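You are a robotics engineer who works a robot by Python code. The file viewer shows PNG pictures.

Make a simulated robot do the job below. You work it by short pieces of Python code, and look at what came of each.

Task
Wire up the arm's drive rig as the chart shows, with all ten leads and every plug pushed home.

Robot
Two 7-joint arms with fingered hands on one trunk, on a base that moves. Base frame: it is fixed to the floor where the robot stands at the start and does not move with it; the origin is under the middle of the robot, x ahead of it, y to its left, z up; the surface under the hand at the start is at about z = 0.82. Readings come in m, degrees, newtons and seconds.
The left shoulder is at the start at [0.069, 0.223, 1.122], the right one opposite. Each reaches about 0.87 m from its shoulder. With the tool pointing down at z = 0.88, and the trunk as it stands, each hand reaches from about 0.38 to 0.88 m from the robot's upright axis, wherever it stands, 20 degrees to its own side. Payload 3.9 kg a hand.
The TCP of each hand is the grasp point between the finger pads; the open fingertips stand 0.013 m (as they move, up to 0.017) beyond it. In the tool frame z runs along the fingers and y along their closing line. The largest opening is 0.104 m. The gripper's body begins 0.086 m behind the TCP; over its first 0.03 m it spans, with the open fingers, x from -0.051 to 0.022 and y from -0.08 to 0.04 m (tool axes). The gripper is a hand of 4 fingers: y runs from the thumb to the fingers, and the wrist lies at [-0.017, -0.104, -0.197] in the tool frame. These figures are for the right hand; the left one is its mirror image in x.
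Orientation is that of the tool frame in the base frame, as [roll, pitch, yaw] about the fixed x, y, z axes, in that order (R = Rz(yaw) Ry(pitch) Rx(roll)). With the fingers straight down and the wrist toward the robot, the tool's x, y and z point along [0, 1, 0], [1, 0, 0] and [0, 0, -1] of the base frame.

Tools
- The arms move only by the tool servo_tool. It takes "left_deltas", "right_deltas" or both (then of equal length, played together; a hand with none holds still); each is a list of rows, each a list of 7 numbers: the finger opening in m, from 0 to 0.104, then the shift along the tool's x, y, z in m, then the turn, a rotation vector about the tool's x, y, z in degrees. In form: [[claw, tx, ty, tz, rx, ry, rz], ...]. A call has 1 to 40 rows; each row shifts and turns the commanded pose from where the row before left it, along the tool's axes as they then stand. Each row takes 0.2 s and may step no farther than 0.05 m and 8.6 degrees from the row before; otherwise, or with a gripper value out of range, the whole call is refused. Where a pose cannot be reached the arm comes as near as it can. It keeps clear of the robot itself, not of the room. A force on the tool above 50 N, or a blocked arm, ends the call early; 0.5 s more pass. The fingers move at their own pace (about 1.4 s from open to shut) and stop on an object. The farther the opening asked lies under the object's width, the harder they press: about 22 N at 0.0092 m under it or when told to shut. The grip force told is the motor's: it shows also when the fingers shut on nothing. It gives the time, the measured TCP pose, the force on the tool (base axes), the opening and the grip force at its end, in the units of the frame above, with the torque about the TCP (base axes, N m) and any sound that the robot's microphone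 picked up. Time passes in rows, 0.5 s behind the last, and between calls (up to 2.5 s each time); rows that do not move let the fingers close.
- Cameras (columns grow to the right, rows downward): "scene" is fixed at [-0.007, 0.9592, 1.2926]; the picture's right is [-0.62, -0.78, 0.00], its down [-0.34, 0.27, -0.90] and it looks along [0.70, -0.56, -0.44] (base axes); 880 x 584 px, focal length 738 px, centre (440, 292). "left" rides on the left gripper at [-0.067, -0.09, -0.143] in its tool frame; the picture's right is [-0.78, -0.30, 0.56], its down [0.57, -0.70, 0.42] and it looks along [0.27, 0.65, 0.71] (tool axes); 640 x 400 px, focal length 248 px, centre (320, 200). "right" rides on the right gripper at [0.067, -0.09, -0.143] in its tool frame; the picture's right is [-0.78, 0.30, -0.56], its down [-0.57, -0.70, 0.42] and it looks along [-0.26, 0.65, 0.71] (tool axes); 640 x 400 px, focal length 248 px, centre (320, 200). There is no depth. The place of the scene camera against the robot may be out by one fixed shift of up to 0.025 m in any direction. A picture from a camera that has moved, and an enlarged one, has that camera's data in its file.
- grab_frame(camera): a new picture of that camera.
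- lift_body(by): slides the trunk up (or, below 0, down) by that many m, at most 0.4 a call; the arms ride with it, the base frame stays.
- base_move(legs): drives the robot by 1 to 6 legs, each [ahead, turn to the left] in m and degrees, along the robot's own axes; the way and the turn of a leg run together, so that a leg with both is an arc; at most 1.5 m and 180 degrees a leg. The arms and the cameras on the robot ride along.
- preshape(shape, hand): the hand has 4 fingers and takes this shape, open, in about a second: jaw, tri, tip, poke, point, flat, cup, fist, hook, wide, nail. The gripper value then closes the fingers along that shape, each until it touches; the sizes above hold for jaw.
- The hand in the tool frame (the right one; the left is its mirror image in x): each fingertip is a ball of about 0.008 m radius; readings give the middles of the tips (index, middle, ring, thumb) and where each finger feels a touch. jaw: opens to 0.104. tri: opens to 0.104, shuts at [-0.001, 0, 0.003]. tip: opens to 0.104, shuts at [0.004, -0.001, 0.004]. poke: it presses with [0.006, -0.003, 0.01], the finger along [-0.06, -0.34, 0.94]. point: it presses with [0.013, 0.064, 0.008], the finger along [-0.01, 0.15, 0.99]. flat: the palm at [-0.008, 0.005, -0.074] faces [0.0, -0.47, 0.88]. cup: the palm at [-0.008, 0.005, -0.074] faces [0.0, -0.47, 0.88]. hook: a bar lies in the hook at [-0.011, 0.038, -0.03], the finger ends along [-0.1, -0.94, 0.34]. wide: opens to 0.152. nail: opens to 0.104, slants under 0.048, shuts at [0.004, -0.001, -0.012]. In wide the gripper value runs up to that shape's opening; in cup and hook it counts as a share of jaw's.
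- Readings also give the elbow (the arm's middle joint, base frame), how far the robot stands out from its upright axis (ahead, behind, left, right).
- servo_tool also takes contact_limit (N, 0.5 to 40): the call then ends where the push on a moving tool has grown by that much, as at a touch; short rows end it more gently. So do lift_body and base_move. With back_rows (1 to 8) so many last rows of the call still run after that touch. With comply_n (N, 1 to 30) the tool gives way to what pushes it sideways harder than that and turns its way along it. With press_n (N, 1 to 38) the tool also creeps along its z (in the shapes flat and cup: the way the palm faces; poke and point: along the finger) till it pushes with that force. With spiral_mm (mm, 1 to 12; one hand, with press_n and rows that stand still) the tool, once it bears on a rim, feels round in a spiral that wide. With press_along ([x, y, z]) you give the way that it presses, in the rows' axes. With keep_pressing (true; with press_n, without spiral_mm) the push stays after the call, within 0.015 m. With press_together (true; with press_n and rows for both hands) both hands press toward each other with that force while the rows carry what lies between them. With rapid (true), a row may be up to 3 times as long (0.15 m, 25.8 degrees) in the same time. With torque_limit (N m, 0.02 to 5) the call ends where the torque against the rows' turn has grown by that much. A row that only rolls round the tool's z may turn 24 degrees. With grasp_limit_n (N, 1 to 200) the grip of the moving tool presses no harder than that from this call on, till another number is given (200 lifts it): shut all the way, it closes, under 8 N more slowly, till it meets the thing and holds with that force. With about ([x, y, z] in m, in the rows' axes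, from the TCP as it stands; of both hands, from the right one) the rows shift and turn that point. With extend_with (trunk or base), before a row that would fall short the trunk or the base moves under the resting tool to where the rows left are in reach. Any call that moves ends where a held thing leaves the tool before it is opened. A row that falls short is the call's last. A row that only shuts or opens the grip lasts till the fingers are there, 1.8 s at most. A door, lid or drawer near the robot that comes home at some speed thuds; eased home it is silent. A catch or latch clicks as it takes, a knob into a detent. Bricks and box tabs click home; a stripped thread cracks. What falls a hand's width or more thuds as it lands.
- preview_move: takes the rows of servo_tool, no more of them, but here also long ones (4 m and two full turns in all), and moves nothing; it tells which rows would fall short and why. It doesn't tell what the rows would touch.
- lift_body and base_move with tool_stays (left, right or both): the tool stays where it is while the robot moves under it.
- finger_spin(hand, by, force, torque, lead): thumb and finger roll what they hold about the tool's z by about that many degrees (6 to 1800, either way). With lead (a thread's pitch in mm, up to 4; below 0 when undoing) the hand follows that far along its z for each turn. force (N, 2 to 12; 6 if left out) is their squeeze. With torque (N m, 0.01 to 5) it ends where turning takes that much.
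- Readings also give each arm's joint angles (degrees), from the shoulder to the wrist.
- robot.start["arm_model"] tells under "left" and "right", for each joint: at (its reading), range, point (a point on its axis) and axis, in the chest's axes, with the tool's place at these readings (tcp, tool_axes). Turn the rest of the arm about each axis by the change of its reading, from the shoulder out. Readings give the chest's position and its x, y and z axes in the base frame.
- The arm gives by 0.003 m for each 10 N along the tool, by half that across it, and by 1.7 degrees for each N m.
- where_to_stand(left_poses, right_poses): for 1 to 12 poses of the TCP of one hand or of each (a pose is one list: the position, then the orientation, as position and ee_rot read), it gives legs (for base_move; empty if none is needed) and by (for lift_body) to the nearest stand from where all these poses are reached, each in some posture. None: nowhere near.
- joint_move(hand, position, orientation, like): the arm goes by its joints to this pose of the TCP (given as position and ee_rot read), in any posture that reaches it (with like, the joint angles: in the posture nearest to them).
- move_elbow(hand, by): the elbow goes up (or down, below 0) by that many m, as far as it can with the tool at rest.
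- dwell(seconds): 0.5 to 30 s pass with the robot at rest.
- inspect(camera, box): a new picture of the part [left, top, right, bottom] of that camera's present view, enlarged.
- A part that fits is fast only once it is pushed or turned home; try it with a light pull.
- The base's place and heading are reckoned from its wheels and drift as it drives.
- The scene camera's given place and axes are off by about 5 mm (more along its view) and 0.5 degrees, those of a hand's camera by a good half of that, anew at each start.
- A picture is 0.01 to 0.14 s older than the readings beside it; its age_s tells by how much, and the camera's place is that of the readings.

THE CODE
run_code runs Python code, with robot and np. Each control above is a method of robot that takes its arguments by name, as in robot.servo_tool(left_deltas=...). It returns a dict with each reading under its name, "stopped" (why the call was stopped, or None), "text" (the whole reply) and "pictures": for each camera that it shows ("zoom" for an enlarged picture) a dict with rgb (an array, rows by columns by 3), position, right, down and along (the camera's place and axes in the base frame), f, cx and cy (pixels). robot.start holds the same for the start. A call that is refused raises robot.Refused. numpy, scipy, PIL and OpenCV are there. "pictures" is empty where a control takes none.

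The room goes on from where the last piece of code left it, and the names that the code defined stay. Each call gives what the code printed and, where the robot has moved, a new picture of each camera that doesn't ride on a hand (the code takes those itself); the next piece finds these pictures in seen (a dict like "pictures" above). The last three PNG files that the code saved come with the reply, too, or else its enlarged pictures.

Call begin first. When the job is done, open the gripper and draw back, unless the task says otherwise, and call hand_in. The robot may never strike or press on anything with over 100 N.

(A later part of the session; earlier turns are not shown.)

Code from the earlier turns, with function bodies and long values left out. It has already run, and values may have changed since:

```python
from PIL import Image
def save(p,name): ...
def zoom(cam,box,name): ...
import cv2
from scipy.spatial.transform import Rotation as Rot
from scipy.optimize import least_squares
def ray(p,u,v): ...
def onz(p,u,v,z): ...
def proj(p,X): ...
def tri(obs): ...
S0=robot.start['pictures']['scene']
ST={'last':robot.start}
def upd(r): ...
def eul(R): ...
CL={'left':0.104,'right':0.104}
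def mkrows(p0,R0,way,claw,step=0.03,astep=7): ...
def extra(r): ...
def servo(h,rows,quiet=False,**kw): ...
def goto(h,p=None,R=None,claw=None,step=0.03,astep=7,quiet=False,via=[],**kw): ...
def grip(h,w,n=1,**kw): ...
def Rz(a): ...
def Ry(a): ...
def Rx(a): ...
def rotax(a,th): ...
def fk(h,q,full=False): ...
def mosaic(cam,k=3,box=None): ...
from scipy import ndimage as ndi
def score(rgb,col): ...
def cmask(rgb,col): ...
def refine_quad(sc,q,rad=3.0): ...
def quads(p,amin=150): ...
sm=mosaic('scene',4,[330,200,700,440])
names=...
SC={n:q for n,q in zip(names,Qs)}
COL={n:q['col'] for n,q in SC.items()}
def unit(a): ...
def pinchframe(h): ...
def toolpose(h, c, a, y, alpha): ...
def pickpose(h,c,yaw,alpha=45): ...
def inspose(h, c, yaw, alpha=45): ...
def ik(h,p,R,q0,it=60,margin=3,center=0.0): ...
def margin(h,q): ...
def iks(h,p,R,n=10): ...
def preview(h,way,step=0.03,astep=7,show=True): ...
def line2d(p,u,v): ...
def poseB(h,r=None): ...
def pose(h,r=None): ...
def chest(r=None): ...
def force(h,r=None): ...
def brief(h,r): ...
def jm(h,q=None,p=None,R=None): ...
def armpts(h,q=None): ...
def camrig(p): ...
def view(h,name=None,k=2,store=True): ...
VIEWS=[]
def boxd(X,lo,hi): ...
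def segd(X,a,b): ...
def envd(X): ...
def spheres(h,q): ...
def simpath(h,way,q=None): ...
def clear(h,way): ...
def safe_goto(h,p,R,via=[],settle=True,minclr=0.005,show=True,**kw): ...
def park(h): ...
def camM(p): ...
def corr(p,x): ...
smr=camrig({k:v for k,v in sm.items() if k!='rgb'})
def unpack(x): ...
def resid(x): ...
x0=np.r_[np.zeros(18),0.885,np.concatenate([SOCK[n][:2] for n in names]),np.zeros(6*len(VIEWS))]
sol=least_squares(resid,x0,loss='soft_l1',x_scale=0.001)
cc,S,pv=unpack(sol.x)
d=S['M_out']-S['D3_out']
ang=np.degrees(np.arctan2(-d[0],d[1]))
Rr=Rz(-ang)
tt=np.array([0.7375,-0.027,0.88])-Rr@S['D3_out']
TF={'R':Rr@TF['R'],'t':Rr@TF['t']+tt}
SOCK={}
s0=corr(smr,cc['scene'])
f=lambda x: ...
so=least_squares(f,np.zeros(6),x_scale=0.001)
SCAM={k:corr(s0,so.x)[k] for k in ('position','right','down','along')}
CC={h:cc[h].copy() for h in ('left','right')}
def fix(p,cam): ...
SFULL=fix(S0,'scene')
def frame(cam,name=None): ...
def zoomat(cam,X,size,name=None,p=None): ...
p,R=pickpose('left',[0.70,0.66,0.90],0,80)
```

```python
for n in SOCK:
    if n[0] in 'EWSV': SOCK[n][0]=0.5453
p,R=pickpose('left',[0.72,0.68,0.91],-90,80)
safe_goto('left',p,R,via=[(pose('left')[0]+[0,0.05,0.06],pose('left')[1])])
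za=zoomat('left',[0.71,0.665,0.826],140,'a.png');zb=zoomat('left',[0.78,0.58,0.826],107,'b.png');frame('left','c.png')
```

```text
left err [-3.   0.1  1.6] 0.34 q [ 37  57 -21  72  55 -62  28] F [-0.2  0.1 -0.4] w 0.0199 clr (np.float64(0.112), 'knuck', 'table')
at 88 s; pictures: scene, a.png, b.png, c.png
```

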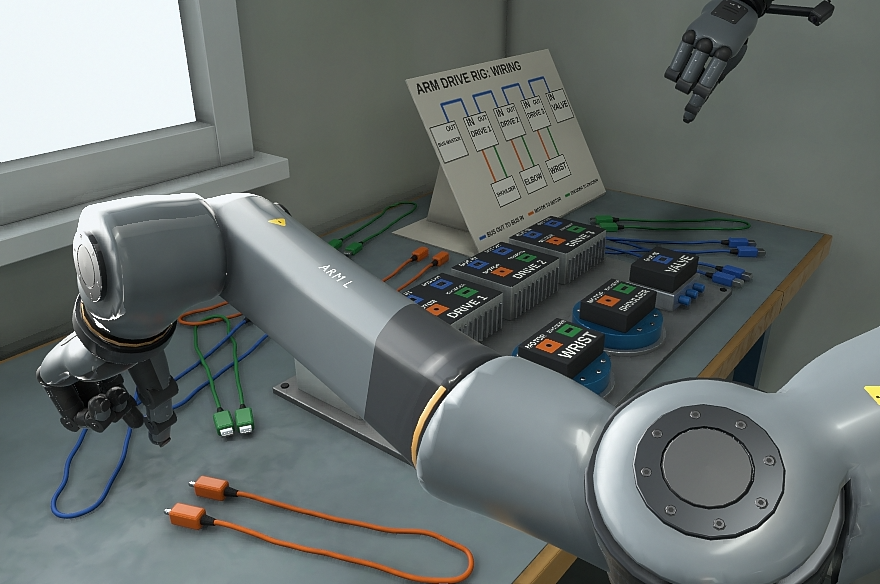

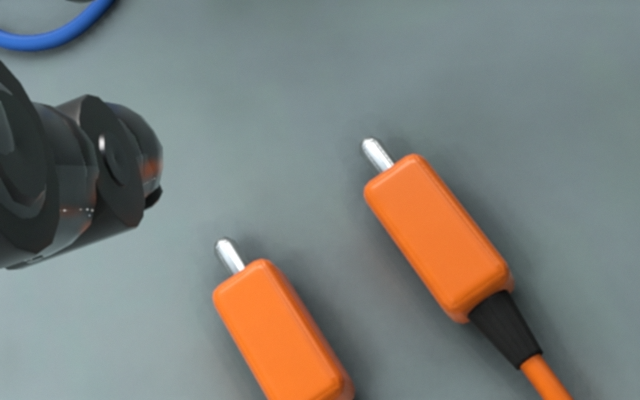

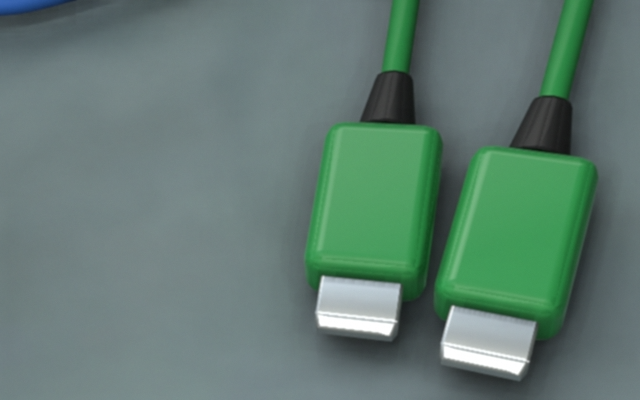

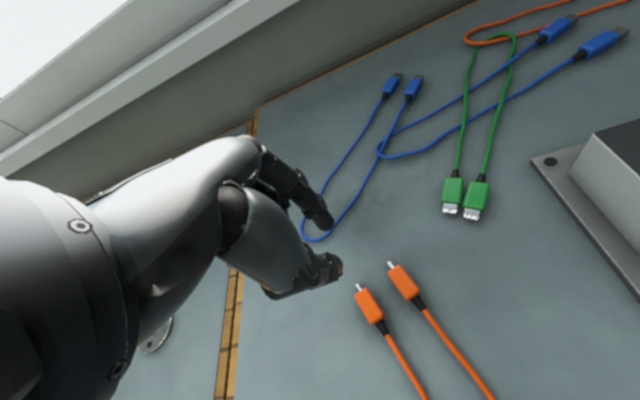

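```python
def fib(n):
    i=np.arange(n)+0.5;ph=np.arccos(1-2*i/n);th=np.pi*(1+5**.5)*i
    return np.c_[np.cos(th)*np.sin(ph),np.sin(th)*np.sin(ph),np.cos(ph)]
FS=np.vstack([fib(160),np.eye(3),-np.eye(3)])
def boxpts(dim):
    L,W,H,r=dim[:4];sg=np.where(FS>=0,1,-1)
    P=[sg*np.array([L/2-r,W/2-r,H/2-r])+FS*r]
    for s in np.array(np.meshgrid([-1,1],[-1,1],[-1,1])).reshape(3,-1).T:
        for e in (np.eye(3),(1-np.eye(3))/2**.5): P.append(s*(np.array([L/2-r,W/2-r,H/2-r])+e*r))
    return np.vstack(P)
DIM={'o':[0.028,0.015,0.015,0.002],'g':[0.028,0.019,0.012,0.002],'b':[0.030,0.016,0.014,0.002]}
TIP={'o':[0.010,0.0055,0.0055],'g':[0.010,0.014,0.005],'b':[0.014,0.012,0.008]}
def cscore(rgb,col):
    a=cv2.GaussianBlur(rgb,(0,0),0.8).astype(np.float32)
    return score(a,col)/(a.mean(2)+12)
def rayhit(o,P,a,b,r):
    # does the sight line from o to P pass the capsule a-b before reaching P
    out=np.zeros(len(P),bool);D=P-o;dl=np.linalg.norm(D,axis=1);D=D/dl[:,None]
    for t in np.linspace(0,1,7):
        c=a+(b-a)*t-o;s=D@c;out|=(np.linalg.norm(c-D*s[:,None],axis=1)<r)&(s<dl+r)
    return out
def silh(p,c,R,pts,n=90):
    X=pts@R.T+c;U=proj(p,X);idx=cv2.convexHull(U.astype(np.float32),returnPoints=False)[:,0]
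    U=U[idx];X=X[idx];U2=np.roll(U,-1,0);X2=np.roll(X,-1,0);l=np.linalg.norm(U2-U,axis=1);cl=np.r_[0,np.cumsum(l)]
    s=(np.arange(n)+0.5)/n*cl[-1];k=np.searchsorted(cl,s)-1;t=((s-cl[k])/l[k])[:,None]
    d=(U2-U)[k]/l[k][:,None];N=np.c_[d[:,1],-d[:,0]];P=U[k]+(U2-U)[k]*t
    N*=np.sign(((P-U.mean(0))*N).sum(1))[:,None]
    B=pts[idx];B=B[k]+(np.roll(B,-1,0)-B)[k]*t
    return P,N,X[k]+(X2-X)[k]*t,B
def edges(p,col,c,R,dim,srch,occ=()):
    if 'sc'+col not in p: p['sc'+col]=cscore(p['rgb'],col)
    sc=p['sc'+col];P,N,X,B=silh(p,c,R,boxpts(dim));o=np.array(p['position'])
    ppm=p['f']/((c-o)@p['along']);L=dim[0];ax=R[:,0]
    ok=np.ones(len(P),bool)
    caps=list(occ)
    if (o-c)@ax<-L/2: caps.append((c-ax*(L/2+0.001),c-ax*(L/2+0.013),0.0046));caps.append((c-ax*(L/2+0.013),c-ax*(L/2+0.03),0.003))
    if (o-c)@ax>L/2:
        w=TIP[col][1]/2-TIP[col][2]/2
        for s_ in (-w,0,w): caps.append((c+ax*(L/2+0.001)+R[:,1]*s_,c+ax*(L/2+TIP[col][0])+R[:,1]*s_,TIP[col][2]*0.65))
    for a,b,r in caps: ok&=~rayhit(o,X,a,b,r)
    rad=max(srch*ppm,4);s=np.arange(-rad,rad+0.01,0.5)
    Q=P[:,None]+N[:,None]*s[None,:,None]-0.5
    H,W=sc.shape;ok&=(Q[...,0].min(1)>0)&(Q[...,1].min(1)>0)&(Q[...,0].max(1)<W-1)&(Q[...,1].max(1)<H-1)
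    V=ndi.map_coordinates(sc,[Q[...,1],Q[...,0]],order=1,mode='nearest')
    mk=np.zeros(sc.shape,np.uint8);cv2.fillConvexPoly(mk,P.astype(np.int32),1)
    if mk.sum()<20: return None
    hi=np.percentile(sc[mk>0],70);thr=max(0.42*hi,0.14)
    E=np.zeros(len(P))
    for i in range(len(P)):
        cr=np.where((V[i,:-1]>=thr)&(V[i,1:]<thr))[0]
        if len(cr)==0: ok[i]=False;continue
        j=cr[np.argmin(np.abs(s[cr]))]
        # refine at the steepest fall nearby
        g=V[i,:-1]-V[i,1:];a_=max(0,j-5);b_=min(len(g),j+6);w=np.clip(g[a_:b_],0,None)**2
        E[i]=((s[a_:b_]+0.25)*w).sum()/w.sum()
    return dict(p=p,E=(P+N*E[:,None])[ok],N=N[ok],B=B[ok],ppm=ppm)
def fitplug(ps,col,c,R,free='xyzabc',fitdim=False,occ=(),srch=(0.004,0.003,0.002,0.001,0.0007,0.0007),prior=None):
    c=np.array(c,float);R=R.copy();dim=np.array(DIM[col]);c00,R00=c.copy(),R.copy()
    mask=np.array([k in free for k in 'xyzabc']+[fitdim]*4)
    for sr in srch:
        Es=[e for e in (edges(p,col,c,R,dim,sr,occ) for p in ps) if e is not None and len(e['E'])]
        if not Es: return c,R,dict(n=0,rms=9,dim=dim,Es=[],inl=[])
        def ap(y):
            x=np.zeros(10);x[mask]=y;return c+x[:3],Rot.from_rotvec(x[3:6]*50).as_matrix()@R,dim+x[6:]
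        def f(y):
            c1,R1,d1=ap(y);out=[];pts=boxpts(d1) if fitdim else None
            for e in Es:
                if fitdim: m_=(proj(e['p'],pts@R1.T+c1)@e['N'].T).max(0)
                else: m_=(proj(e['p'],e['B']@R1.T+c1)*e['N']).sum(1)
                out.append((m_-(e['E']*e['N']).sum(1))/e['ppm']*1000)
            pr=prior or (0.01,20)
            out.append((c1-c00)/pr[0]*0.15);out.append(Rot.from_matrix(R1@R00.T).as_rotvec(degrees=True)/pr[1]*0.15)
            return np.concatenate(out)
        so=least_squares(f,np.zeros(mask.sum()),loss='cauchy',f_scale=max(sr*250,0.12),x_scale=0.001,diff_step=None,max_nfev=30)
        c,R,dim=ap(so.x)
    r=so.fun[:-6];inl=np.abs(r)<0.35
    J=so.jac;cov=np.linalg.pinv(J.T@J)*0.25**2*4
    return c,R,dict(n=int(inl.sum()),of=len(r),rms=round(float(np.sqrt(np.mean(r[inl]**2))),3) if inl.any() else 9,dim=dim,Es=Es,sd=(np.sqrt(np.diag(cov))*1000).round(2))
def overlay(p,col,c,R,dim=None,img=None,info=None):
    img=p['rgb'].copy() if img is None else img
    dim=DIM[col] if dim is None else dim
    P,_,_,_=silh(p,c,R,boxpts(dim),200);cv2.polylines(img,[((P-0.5)*16).astype(np.int32)],True,(255,255,0),1,cv2.LINE_AA,4)
    t=TIP[col];P,_,_,_=silh(p,c+R[:,0]*(dim[0]/2+t[0]/2),R,boxpts([*t,0.0027 if col=='o' else 0.0003]),200);cv2.polylines(img,[((P-0.5)*16).astype(np.int32)],True,(255,0,255),1,cv2.LINE_AA,4)
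    if info:
        for e in info['Es']:
            if e['p'] is p:
                for q in e['E']: cv2.circle(img,(int(q[0]),int(q[1])),1,(255,0,0),-1)
    return img
def crop(p,img,X,size=0.07,out=400):
    u,v=proj(p,X);ppm=p['f']/((X-p['position'])@p['along']);s=out/(size*ppm)
    return cv2.warpAffine(img,np.array([[s,0,out/2-s*u],[0,s,out/2-s*v]]),(out,out),flags=cv2.INTER_LINEAR)
def showfit(ps,col,c,R,info=None,name='a.png',size=0.075,out=400):
    im=np.hstack([crop(p,overlay(p,col,c,R,info['dim'] if info else None,info=info),c,size,out) for p in ps])
    if name: Image.fromarray(im).save(name)
    return im
zs=zoomat('scene',[0.71,0.665,0.826],147);zg=zoomat('scene',[0.78,0.58,0.826],147)
ims=[]
for ps,col,X,tp in [([za,zs],'o',(za,440,240),(za,370,140)),([zb,zg],'g',(zb,375,205),(zb,358,330)),([zb,zg],'g',(zb,517,240),(zb,483,370))]:
    c=onz(*X,0.826);d=onz(*tp,0.826)-c
    c,R,info=fitplug(ps,col,c,Rz(np.degrees(np.arctan2(d[1],d[0]))),'xyzc',True,srch=(0.004,0.004,0.003,0.002,0.001,0.0007,0.0007))
    print(col,c,eul(R),info['dim'],info['n'],info['of'],info['rms'],info['sd']);ims.append(showfit(ps,col,c,R,info,None))
Image.fromarray(np.vstack(ims)).save('a.png')
```

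```text
o [0.6975 0.6431 0.8289] [ 0.      0.     22.2046] [0.0299 0.0148 0.015  0.0032] 158 161 0.104 [0.18 0.08 0.13 0.23 0.58 0.3  0.74 0.66]
g [0.7738 0.5733 0.8278] [  0.       0.     153.2778] [0.0299 0.0177 0.0142 0.0039] 142 143 0.11 [0.43 0.23 0.72 0.19 1.17 0.25 1.61 0.63]
g [0.7608 0.557  0.8285] [  0.       0.     146.7576] [0.0302 0.0176 0.0128 0.0036] 143 143 0.096 [0.43 0.28 0.59 0.13 1.2  0.16 1.29 0.55]
at 88 s; pictures: a.png
```

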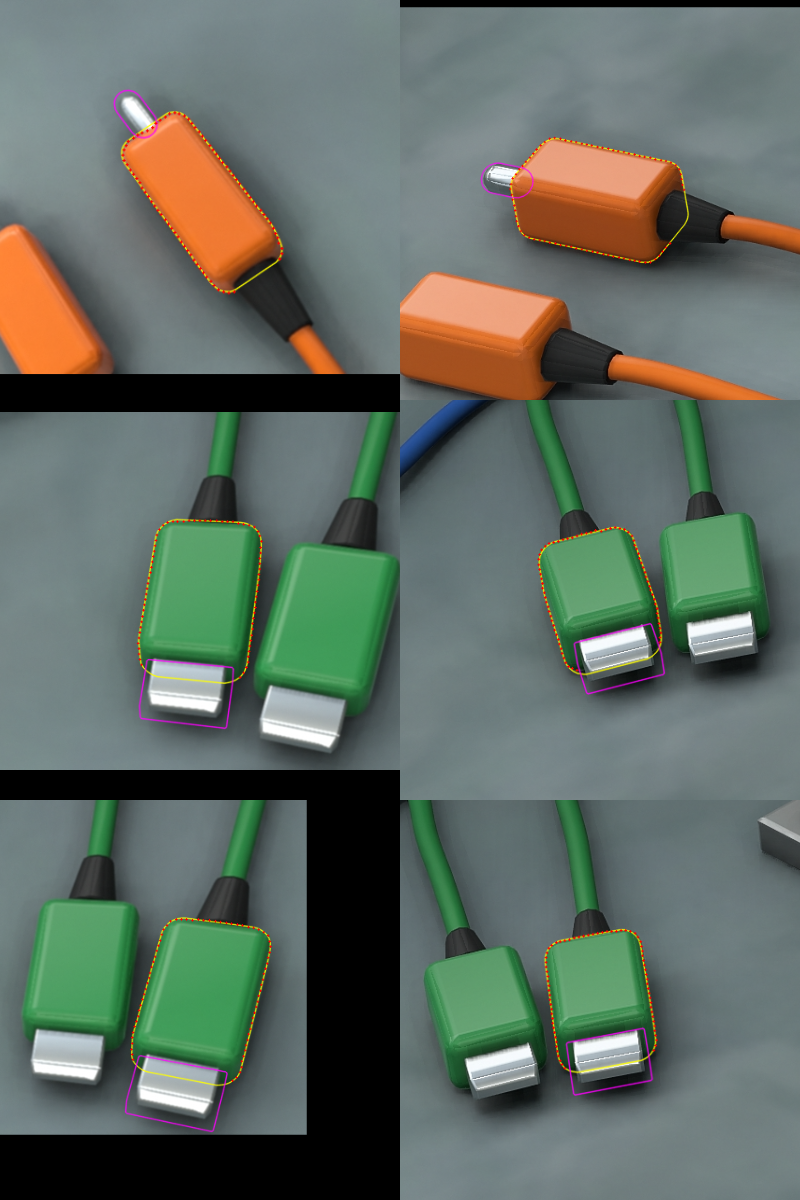

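```python
def intool(p,h):
    o,R=pose(h);q=dict(p);q['position']=R.T@(p['position']-o)
    for k in ('right','down','along'): q[k]=R.T@p[k]
    return q
k1=intool(zoomat('scene',pose('left')[0]+[0,0,0.03],180,'a.png'),'left')
p,R=pickpose('left',[0.62,0.62,0.98],-55,60)
safe_goto('left',p,R)
k2=intool(zoomat('scene',pose('left')[0]+[0,0,0.03],220,'b.png'),'left')
print(k1['position'],k2['position'])
```

```text
left err [1.6 1.  0.7] 0.26 q [  9  61  -2 114  41 -75  86] F [-0.   0.1 -0.2] w 0.0199 clr (np.float64(0.127), 'knuck', 'table')
[ 0.2946 -0.4525 -0.4178] [ 0.3    -0.0941 -0.5115]
at 91 s; pictures: scene, a.png, b.png
```

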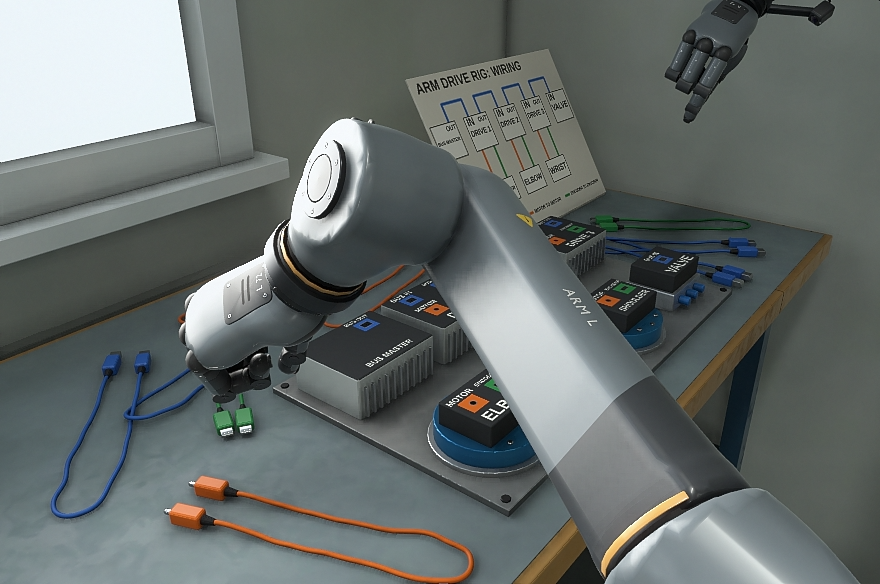

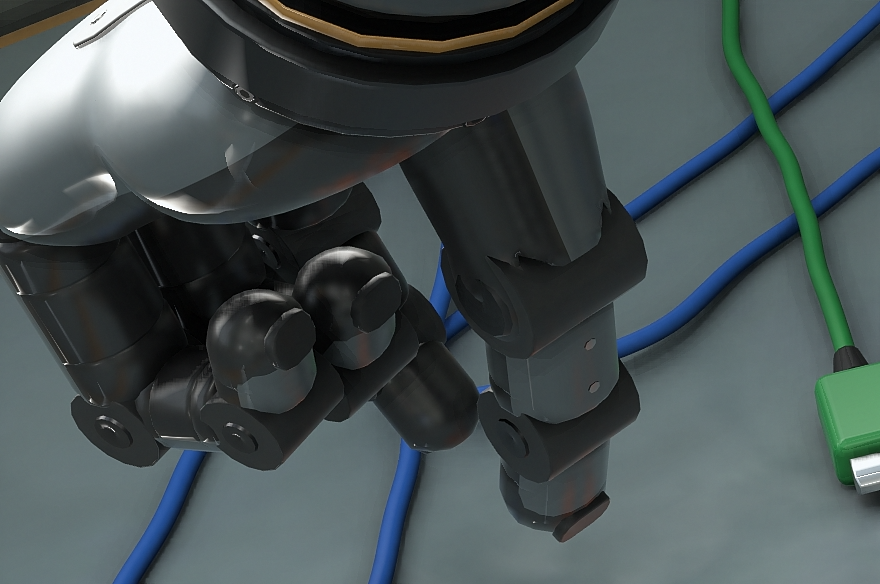

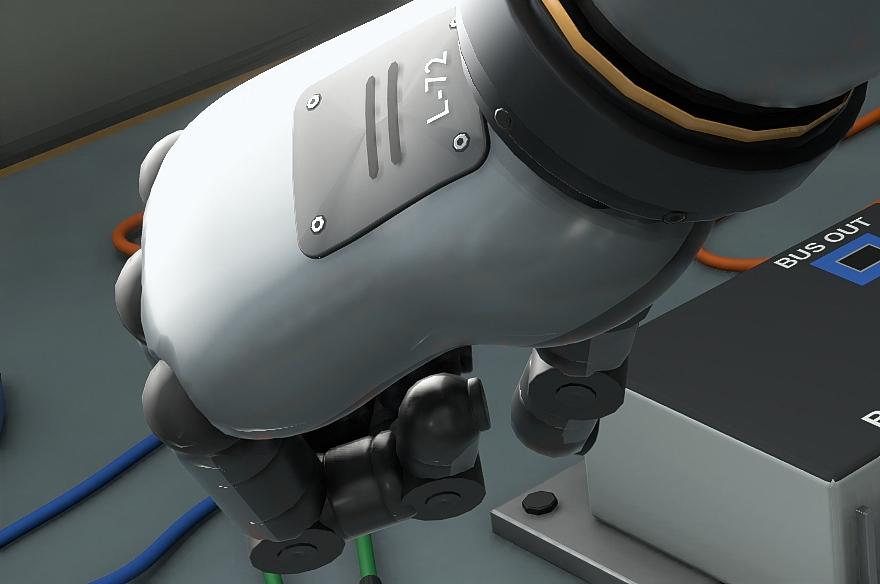

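```python
pip=tri([(k1,114,431),(k2,297,552)]);dip=tri([(k1,238,438),(k2,443,500)]);tip_=tri([(k1,510,437),(k2,574,391)])
print(pip,dip,tip_)
print('disc radius',50/k2['f']*0.57)
for al in (40,45,50,55,60):
    p,R=pickpose('left',[0,0,0],0,al)
    out=[]
    for X in (pip[0],dip[0]):
        Y=p+R@X;n=R[:,0];out.append(Y[2]-0.0095*np.sqrt(1-n[2]**2))
    p,R=inspose('left',[0,0,0],0,al)
    print(al,np.array(out),'cam at insertion',p+R@[-0.067,-0.09,-0.143])
```

```text
(array([ 0.0409,  0.0238, -0.0338]), [0.000882988981886654, 0.0008829889818866355]) (array([ 0.0383, -0.0034, -0.0382]), [0.0009648832737684477, 0.000964883273768504]) (array([ 0.0089, -0.0254, -0.0179]), [0.0011955857459695367, 0.0011955857459694887])
disc radius 0.009647935003385238
40 [-0.0204 -0.0109] cam at insertion [-0.1562  0.0743  0.0582]
45 [-0.0156 -0.0064] cam at insertion [-0.1607  0.0743  0.0444]
50 [-0.0107 -0.0018] cam at insertion [-0.164   0.0743  0.0302]
55 [-0.0057  0.0027] cam at insertion [-0.166   0.0743  0.0158]
60 [-0.0007  0.0073] cam at insertion [-0.1667  0.0743  0.0013]
at 91 s; pictures: none, as the robot has not moved
```

```python
HANDPTS=[('palm',(-0.012,0.0,-0.10),0.042),('flange',(-0.017,-0.06,-0.14),0.04),('cam',(0.067,-0.09,-0.143),0.02),('mcp',(0.012,0.035,-0.09),0.015),('rmcp',(-0.036,0.03,-0.08),0.014),('thumb',(0,-0.035,-0.05),0.014)]
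def basepose():
    x,y,a=ST['last']['robot x, y, heading'];p=TF['R']@np.array([x,y,0])+TF['t'];d=TF['R']@Rz(a)@[1,0,0]
    return np.array([p[0],p[1],np.degrees(np.arctan2(d[1],d[0]))])
def sockobs(m,tol=0.025):
    obs={}
    for q in quads(m):
        o,d=ray(m,*q['c'])
        if d[2]>-0.1: continue
        X=onz(m,*q['c'],0.88)
        n=min((n for n in SOCK if COL[n]==q['col']),key=lambda n:np.linalg.norm(SOCK[n]-X))
        if np.linalg.norm(SOCK[n]-X)<tol: obs[n]=q
    return obs
def register(h,name=None,apply=True,box=None):
    box=box or ([320,0,640,400] if h=='left' else [0,0,320,400])
    m=fix(mosaic(h,2,box),h);obs=sockobs(m)
    if name: save(m,name)
    if len(obs)<3: print('too few',list(obs));return m
    X=np.array([SOCK[n] for n in obs]);U=np.array([q['c'] for q in obs.values()]);c0=np.array([0.65,0.2,0.88])
    def f(x): return np.r_[(proj(m,(X-c0)@Rz(x[3]*1000).T+c0+x[:3])-U).ravel(),x[2]/0.003*0.3]
    so=least_squares(f,np.zeros(4),x_scale=0.001,loss='soft_l1',f_scale=0.5);x=so.x
    print('register',h,len(obs),'shift mm',(x[:3]*1000).round(1),'yaw',round(x[3]*1000,2),'max res',np.abs(so.fun).max().round(2))
    if apply:
        Rm=Rz(-x[3]*1000);t=np.r_[x[:2],0]
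        TF['t']=Rm@(TF['t']-c0-t)+c0;TF['R']=Rm@TF['R']
    return m
def drive(legs,**kw):
    r=upd(robot.base_move(legs=[[float(a),float(b)] for a,b in legs],**kw));print('base',basepose(),r['stopped'],extra(r),r['stands out']);return r
def trunk(z):
    r=upd(robot.lift_body(by=float(z-chest()[0][2])));print('chest',chest()[0],r['stopped']);return r
print(basepose(),chest()[0])
p,R=pickpose('left',[0.58,0.55,1.02],-90,80);safe_goto('left',p,R)
register('left',apply=False)
drive([[0.11,0]]);upd(robot.dwell(seconds=0.5))
register('left')
p,R=pickpose('left',[0.86,0.64,0.95],-90,80)
if safe_goto('left',p,R): mL=fix(mosaic('left',4,[320,0,640,300]),'left');save(mL,'a.png')
```

```text
[ 0.0042  0.2457 -2.0926] [0.0016 0.2447 1.1716]
left err [-0.9 -1.2  0.2] 0.3 q [ 18  71  -7 122  56 -80  58] F [ 0.2 -0.1 -0.1] w 0.0199 clr (np.float64(0.183), 'thumb', 'motors')
register left 7 shift mm [-0.4 -0.7 -0.4] yaw -0.01 max res 0.11
base [ 0.1094  0.2411 -2.0926] None {'stops so far': 1} [0.614, 0.242, 0.568, 0.559]
too few ['M_out', 'D1_in']
left err [-1.7 -0.1  0.9] 0.25 q [ 47  54 -26  67  55 -65  29] F [-0.1 -0.1  0.3] w 0.0199 clr (np.float64(0.154), 'mcp', 'sill')
at 98 s; pictures: scene, a.png
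```

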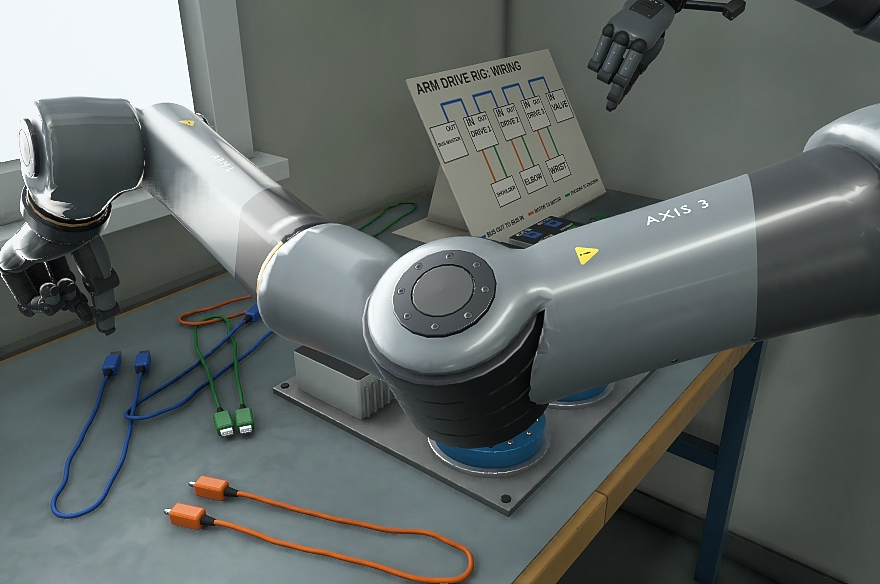

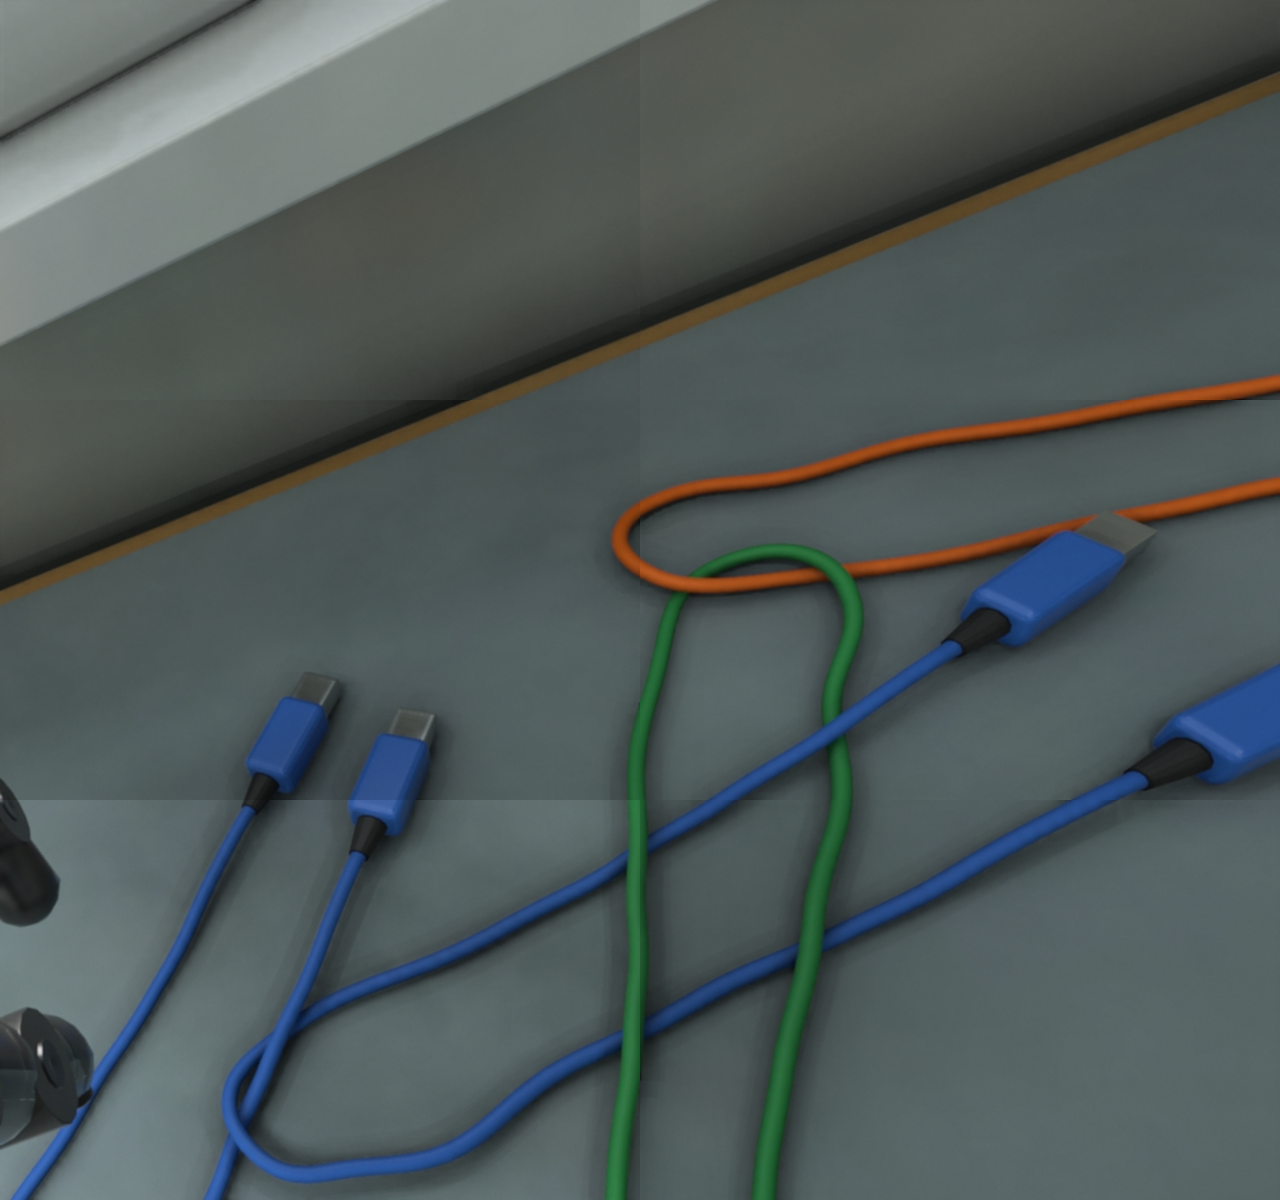

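```python
register('right')
DIM['o']=[0.030,0.0146,0.0146,0.003];DIM['g']=[0.030,0.0176,0.0128,0.0034]
fl=frame('left')
ims=[]
for X,tp in [((289,738),(320,680)),((393,782),(415,718))]:
    c=onz(mL,*X,0.828);d=onz(mL,*tp,0.828)-c
    ps=[zoomat('left',c,107,p=fl),zoomat('scene',c,147)]
    c,R,info=fitplug(ps,'b',c,Rz(np.degrees(np.arctan2(d[1],d[0]))),'xyzc',True,srch=(0.004,0.004,0.003,0.002,0.001,0.0007,0.0007))
    print(c,eul(R),info['dim'],info['n'],info['of'],info['rms'],info['sd']);ims.append(showfit(ps,'b',c,R,info,None))
Image.fromarray(np.vstack(ims)).save('a.png')
```

```text
register right 15 shift mm [-0.5 -0.2 -0.1] yaw -0.03 max res 0.17
[0.9742 0.5852 0.8287] [  0.       0.     -42.2913] [0.0298 0.016  0.0143 0.0033] 137 156 0.159 [0.27 0.12 0.26 0.3  0.75 0.57 0.76 0.92]
[0.9477 0.5605 0.8295] [  0.       0.     -34.4257] [0.0305 0.0163 0.0129 0.0035] 113 150 0.159 [0.36 0.18 0.32 0.27 0.84 0.47 0.85 0.82]
at 98 s; pictures: a.png
```

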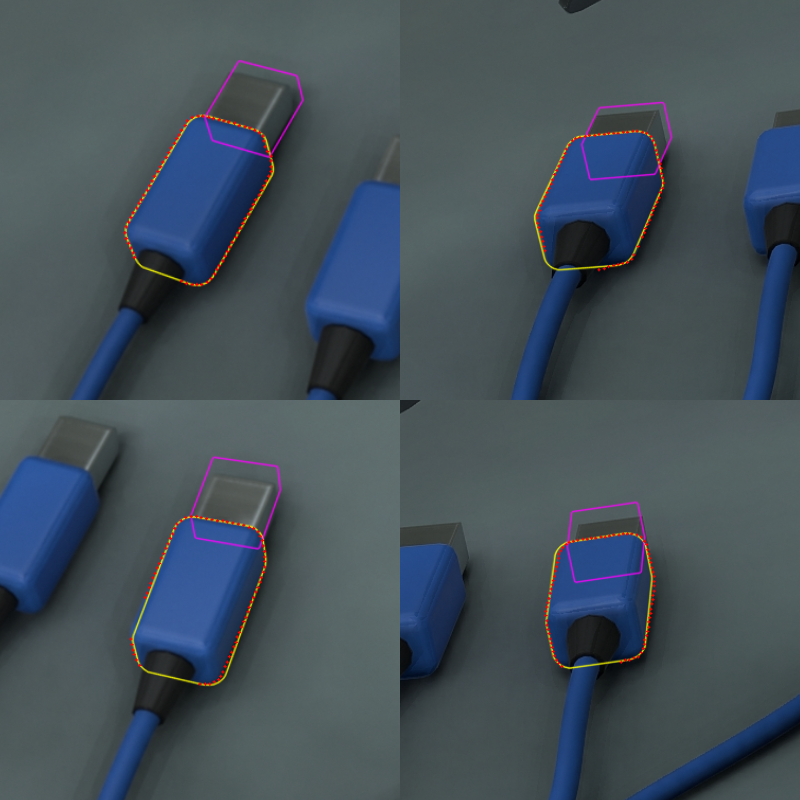

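```python
DIM['b']=[0.030,0.016,0.014,0.003];TIP['b']=[0.012,0.0105,0.008];TIP['g']=[0.009,0.012,0.0046];TIP['o']=[0.0095,0.005,0.005]
ZT=0.8215
def fingers(h):
    p,R=pose(h);T=np.array(ST['last'][h+'_fingertips']);s=1 if h=='right' else -1
    w=lambda x:p+R@np.array(x)
    i,t=T[0],T[3]
    return [(w(i),w(i+[s*0.002,0.008,-0.02]),0.0092),(w(t),w(t+[0,-0.008,-0.021]),0.0095),(w(t+[0,-0.008,-0.021]),w(t+[0,-0.016,-0.05]),0.0135),(w(t+[0,-0.016,-0.05]),w([s*0.003,-0.03,-0.09]),0.016),(w(i+[s*0.002,0.008,-0.02]),w(i+[s*0.003,0.018,-0.045]),0.012)]
def yawof(R): return float(np.degrees(np.arctan2(R[1,0],R[0,0])))
def locate(col,c,R,cams,name='a.png',free='xyzabc',srch=(0.004,0.003,0.002,0.001,0.0007),prior=None,size=0.075):
    if np.isscalar(R): R=Rz(R)
    ps=[zoomat(k,c,147 if k=='scene' else 130) for k in cams]
    occ=fingers('left')+fingers('right')
    c,R,info=fitplug(ps,col,c,R,free,False,occ,srch,prior)
    print('plug',c,'rpy',eul(R).round(1),'n',info['n'],info.get('of'),'rms',info['rms'],'sd',info.get('sd'))
    info['img']=showfit(ps,col,c,R,info,name,size);info['ps']=ps
    return c,R,info
BACK=0.003
def graspat(h,c,R,alpha,dz=0.0):
    g=c-R[:,0]*BACK;g[2]=ZT+0.0085+dz
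    return pickpose(h,g,yawof(R),alpha)
cA,RA,_=locate('b',[0.9742,0.5852,0.8287],-42.3,['left','scene'])
p,R=graspat('left',cA,RA,56,0.04)
safe_goto('left',p,R,claw=0.028)
cA,RA,_=locate('b',cA,RA,['left','scene'],'b.png')
frame('left','c.png')
```

```text
plug [0.9741 0.5852 0.8289] rpy [  1.1   0.9 -40.3] n 139 156 rms 0.183 sd [0.27 0.13 0.25 0.63 0.49 0.25]
left err [1.1 0.5 0. ] 0.3 q [ 67  27 -55  18  46 -39  92] F [0.4 0.2 0.1] w 0.0273 clr (np.float64(0.08), 'rmcp', 'table')
plug [0.9748 0.5847 0.8282] rpy [ -0.2   0.4 -41. ] n 94 97 rms 0.075 sd [0.19 0.1  0.2  0.55 0.43 0.19]
at 101 s; pictures: scene, a.png, b.png, c.png
```

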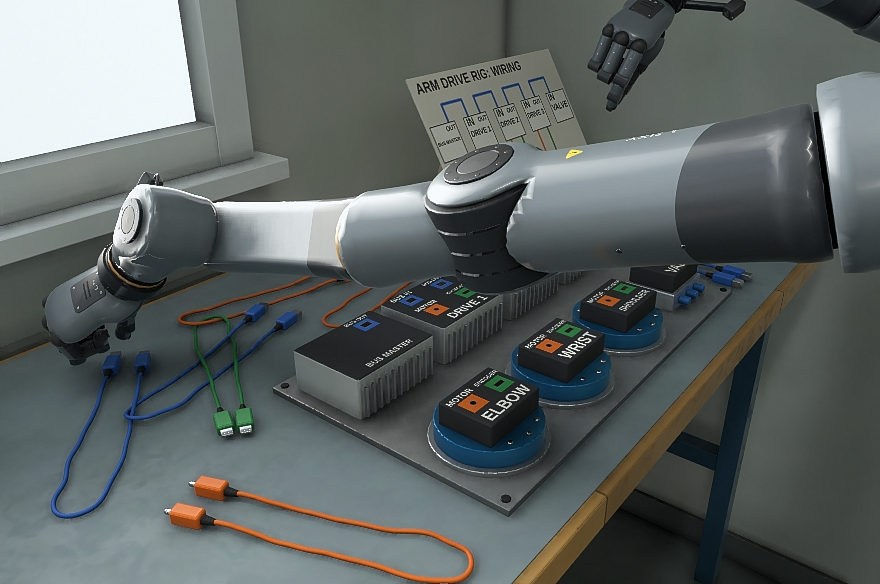

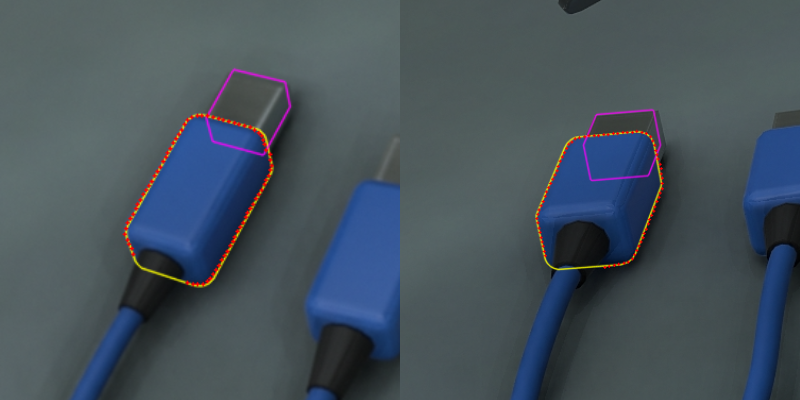

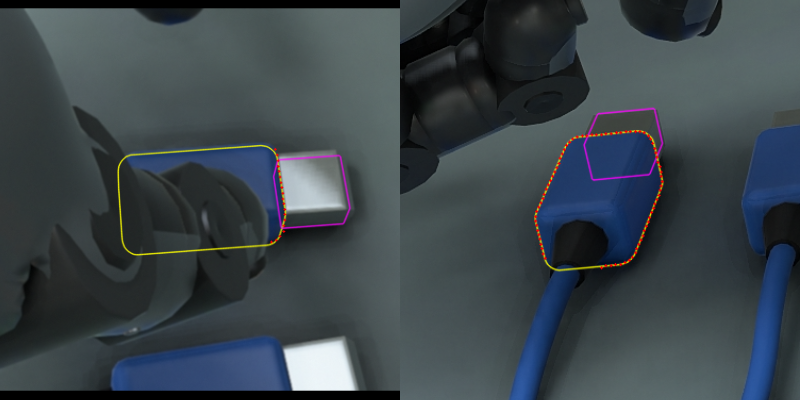

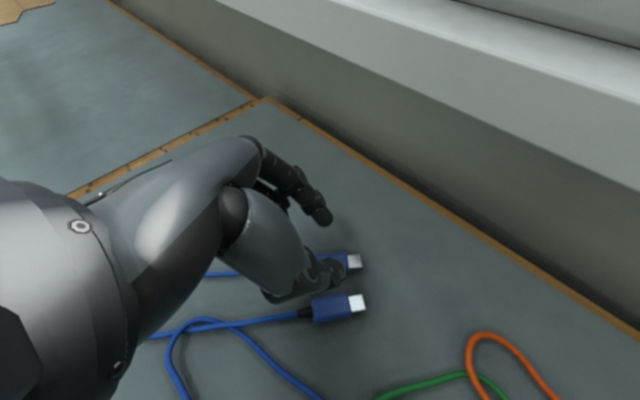

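```python
def fine(h,p,R,tol=0.0003,n=3,**kw):
    for i in range(n):
        pp,RR=pose(h);e=np.linalg.norm(pp-p);a=np.degrees(Rot.from_matrix(RR@R.T).magnitude())
        if e<tol and a<0.25: break
        r=servo(h,mkrows(pp,RR,[(p,R)],CL[h],0.01,4)+[[CL[h],0,0,0,0,0,0]],quiet=True,**kw)
        if r['stopped']: print('fine stopped',r['stopped']);break
    pp,RR=pose(h);return ((pp-p)*1000).round(1),round(float(np.degrees(Rot.from_matrix(RR@R.T).magnitude())),2)
def rel(h,d,step=0.01,claw=None,hold=0,quiet=False,**kw):
    p,R=pose(h);w=CL[h] if claw is None else claw
    return servo(h,mkrows(p,R,[(p+np.array(d,float),R)],w,step)+[[w,0,0,0,0,0,0]]*hold,quiet,**kw)
def pinchpt(h):
    p,R=pose(h);T=np.array(ST['last'][h+'_fingertips']);return p+R@T[0],p+R@T[3]
r=upd(robot.lift_body(by=-0.07,tool_stays='left'));print(chest()[0],r['left_joint angles'],r['stopped'],pose('right')[0])
grip('left',0.021)
p,R=graspat('left',cA,RA,56,0.016);print(fine('left',p,R))
print(pinchpt('left'))
r=rel('left',[0,0,-0.019],step=0.002,contact_limit=3);print(r['text'].split('right_position')[0]);print(pinchpt('left'))
zoomat('left',cA,130,'a.png');zoomat('scene',cA,147,'b.png')
```

```text
[0.1117 0.2391 1.1452] [74.3, 21.4, -48.2, 2.6, 47.3, -37.3, 81.9] None [ 0.6569 -0.0264  1.0533]
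left p [0.9688 0.5913 0.8705] F [0.  0.1 0.1] w 0.0216 g 0.1 stop None {}
(array([-0.3, -0.4,  0.2]), 0.38)
(array([0.9837, 0.6005, 0.8455]), array([0.9607, 0.5723, 0.8468]))
left p [0.9682 0.5877 0.8322] F [0.2 0.  0.5] w 0.0216 g 0.0 stop stopped in row 10 (left hand): the force on the tool changed by as much as was asked; the commanded pose now lies on the row's line, as far along as the tool got {'left_touch': [None, None, None, [0.0058, -0.0207, 0.0127]], 'stopped in row 10 (left hand)': "the force on the tool changed by as much as was asked; the commanded pose now lies on the row's line, as far along as the tool got"}
t: 109.0
left_position: [0.8038, 0.7922, 0.832]
left_ee_rot: [-171.8, 33.3, 169.0]
left_ft_force: [0.2, 0.1, 0.5]
left_torque: [0.03, 0.01, 0.04]
left_grip_width: 0.0216
left_grasp_force: 0.0
left_shape: tip
left_fingertips: [[-0.0077, 0.017, 0.004], [0.0108, -0.0033, -0.0457], [0.0299, -0.0064, -0.0537], [-0.0007, -0.0187, 0.003]]
left_touch: [-, -, -, [0.0058, -0.0207, 0.0127]]
left_joint angles: [71.0, 29.9, -92.3, 19.5, 78.0, -32.2, 97.3]
left_elbow: [0.3494, 0.6012, 1.0819]

(array([0.984 , 0.5984, 0.8311]), array([0.961 , 0.5702, 0.8324]))
at 109 s; pictures: scene, a.png, b.png
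```

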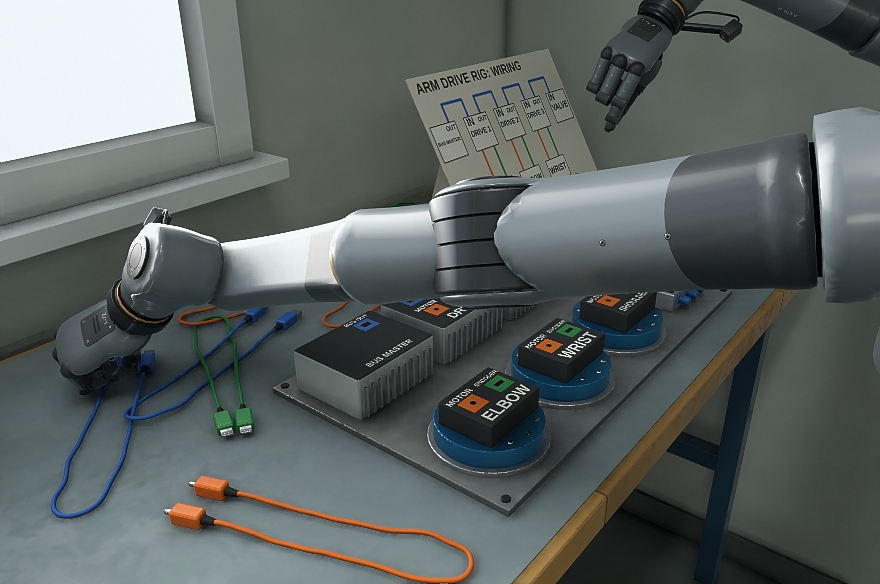

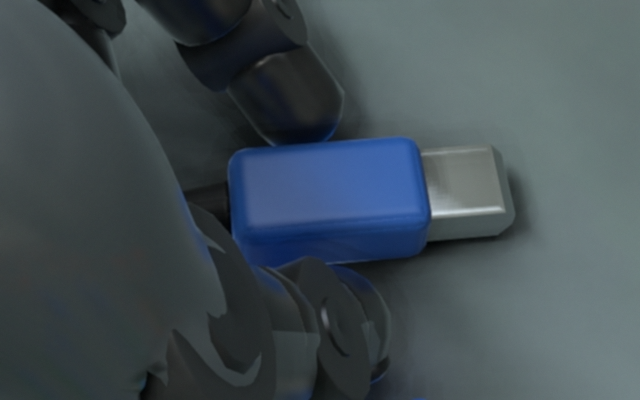

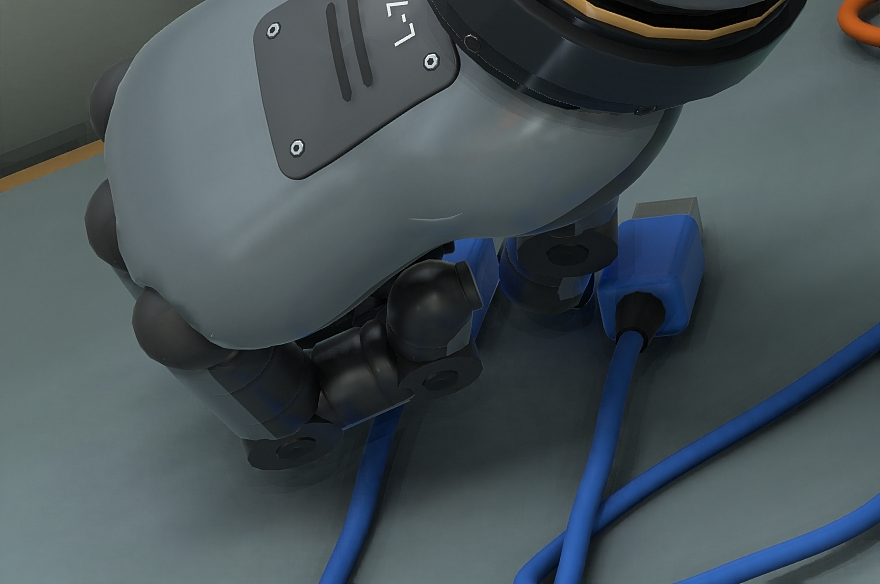

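```python
def touch(h,r=None):
    r=r or ST['last'];return r.get(h+'_touch')
r=grip('left',0.0,2,grasp_limit_n=200);print(r['left_fingertips'],pinchpt('left'))
c1,R1,_=locate('b',cA,RA,['left'],'a.png',prior=(0.002,10))
r=rel('left',[0,0,0.03],step=0.006,hold=1);print(r['left_fingertips'])
c2,R2,_=locate('b',c1+[0,0,0.03],R1,['left','scene'],'b.png',prior=(0.002,10))
```

```text
left p [0.9698 0.5866 0.8325] F [ 0.3 -0.7  2.4] w 0.01 g 22.4 stop None {'left_touch': [[-0.0057, 0.0074, 0.0033], None, None, [0.001, -0.009, 0.0041]]}
[[-0.0077, 0.011, 0.0032], [0.0111, -0.0031, -0.053], [0.0302, -0.0069, -0.0603], [0.0023, -0.0129, 0.0023]] (array([0.9823, 0.5924, 0.8328]), array([0.9628, 0.5754, 0.8309]))
plug [0.9728 0.5826 0.8289] rpy [-28.8  -1.8 -52.4] n 40 40 rms 0.08 sd [0.85 0.56 2.15 1.84 1.78 0.65]
left p [0.9673 0.5877 0.8604] F [ 0.5 -0.7  0.5] w 0.0107 g 9.9 stop None {'left_touch': [[-0.0061, 0.0067, 0.0041], None, None, [-0.002, -0.0098, 0.0029]]}
[[-0.0077, 0.011, 0.0032], [0.0114, -0.0016, -0.0572], [0.0293, -0.0032, -0.0653], [-0.0004, -0.0144, 0.0032]]
plug [0.9731 0.5815 0.8584] rpy [-30.8   0.5 -47.2] n 36 46 rms 0.154 sd [0.59 0.41 0.71 1.46 1.28 0.98]
at 113 s; pictures: scene, a.png, b.png
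```

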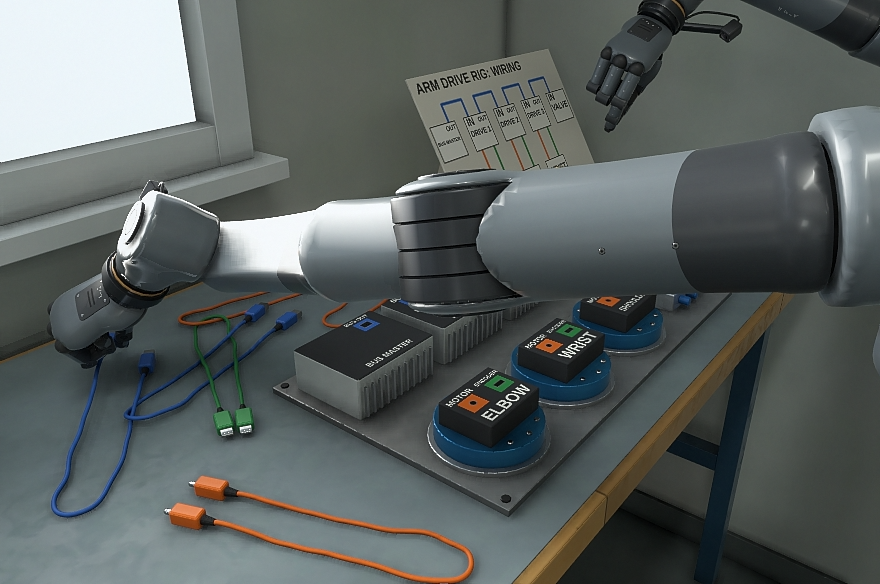

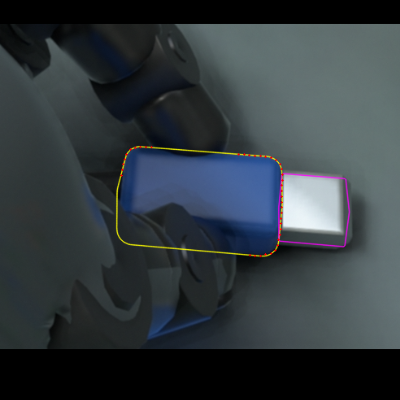

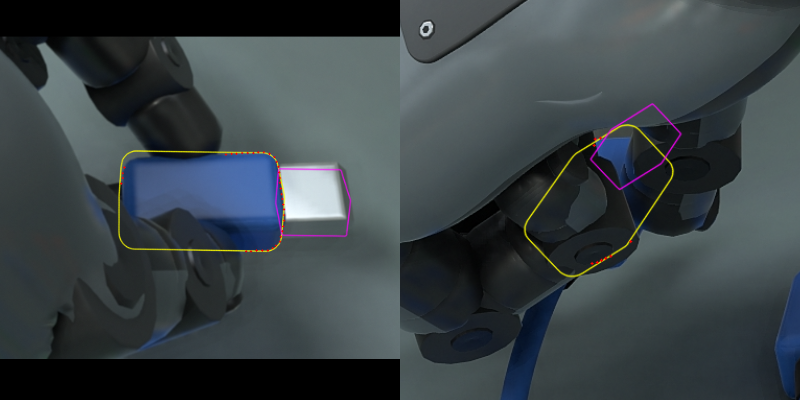

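```python
def inhand(h,c,R):
    p,Rt=pose(h);return Rt.T@(c-p),Rt.T@R
def fromhand(h,g):
    p,Rt=pose(h);return p+Rt@g[0],Rt@g[1]
def nominal(h,alpha):
    p,R=pickpose(h,[0,0,0],0,alpha);return R.T@(np.array([BACK,0,-0.003])-p),R.T
G=nominal('left',56)
p0,R0=pose('left')
p,R=inspose('left',[0.74,0.58,0.97],-40,56)
r=safe_goto('left',p,R,via=[(p0+[-0.08,0.03,0.06],R0)],step=0.02,astep=5)
print(r['left_fingertips'],r['left_grasp_force'],touch('left'))
c,R=fromhand('left',G)
zoomat('left',c,110,'a.png');zoomat('scene',c,147,'b.png')
```

```text
left err [-1.   1.6  1.5] 0.1 q [ 33  57 -12  50 -52  94  30] F [-0.  -0.2 -0.5] w 0.0105 clr (np.float64(0.045), 'fore', 'table')
[[-0.0077, 0.011, 0.0032], [0.0114, -0.0016, -0.0572], [0.0293, -0.0032, -0.0653], [0.0006, -0.0139, 0.0032]] 9.9 [[-0.006, 0.0063, 0.0039], None, None, [-0.0025, -0.0074, 0.003]]
at 123 s; pictures: scene, a.png, b.png
```

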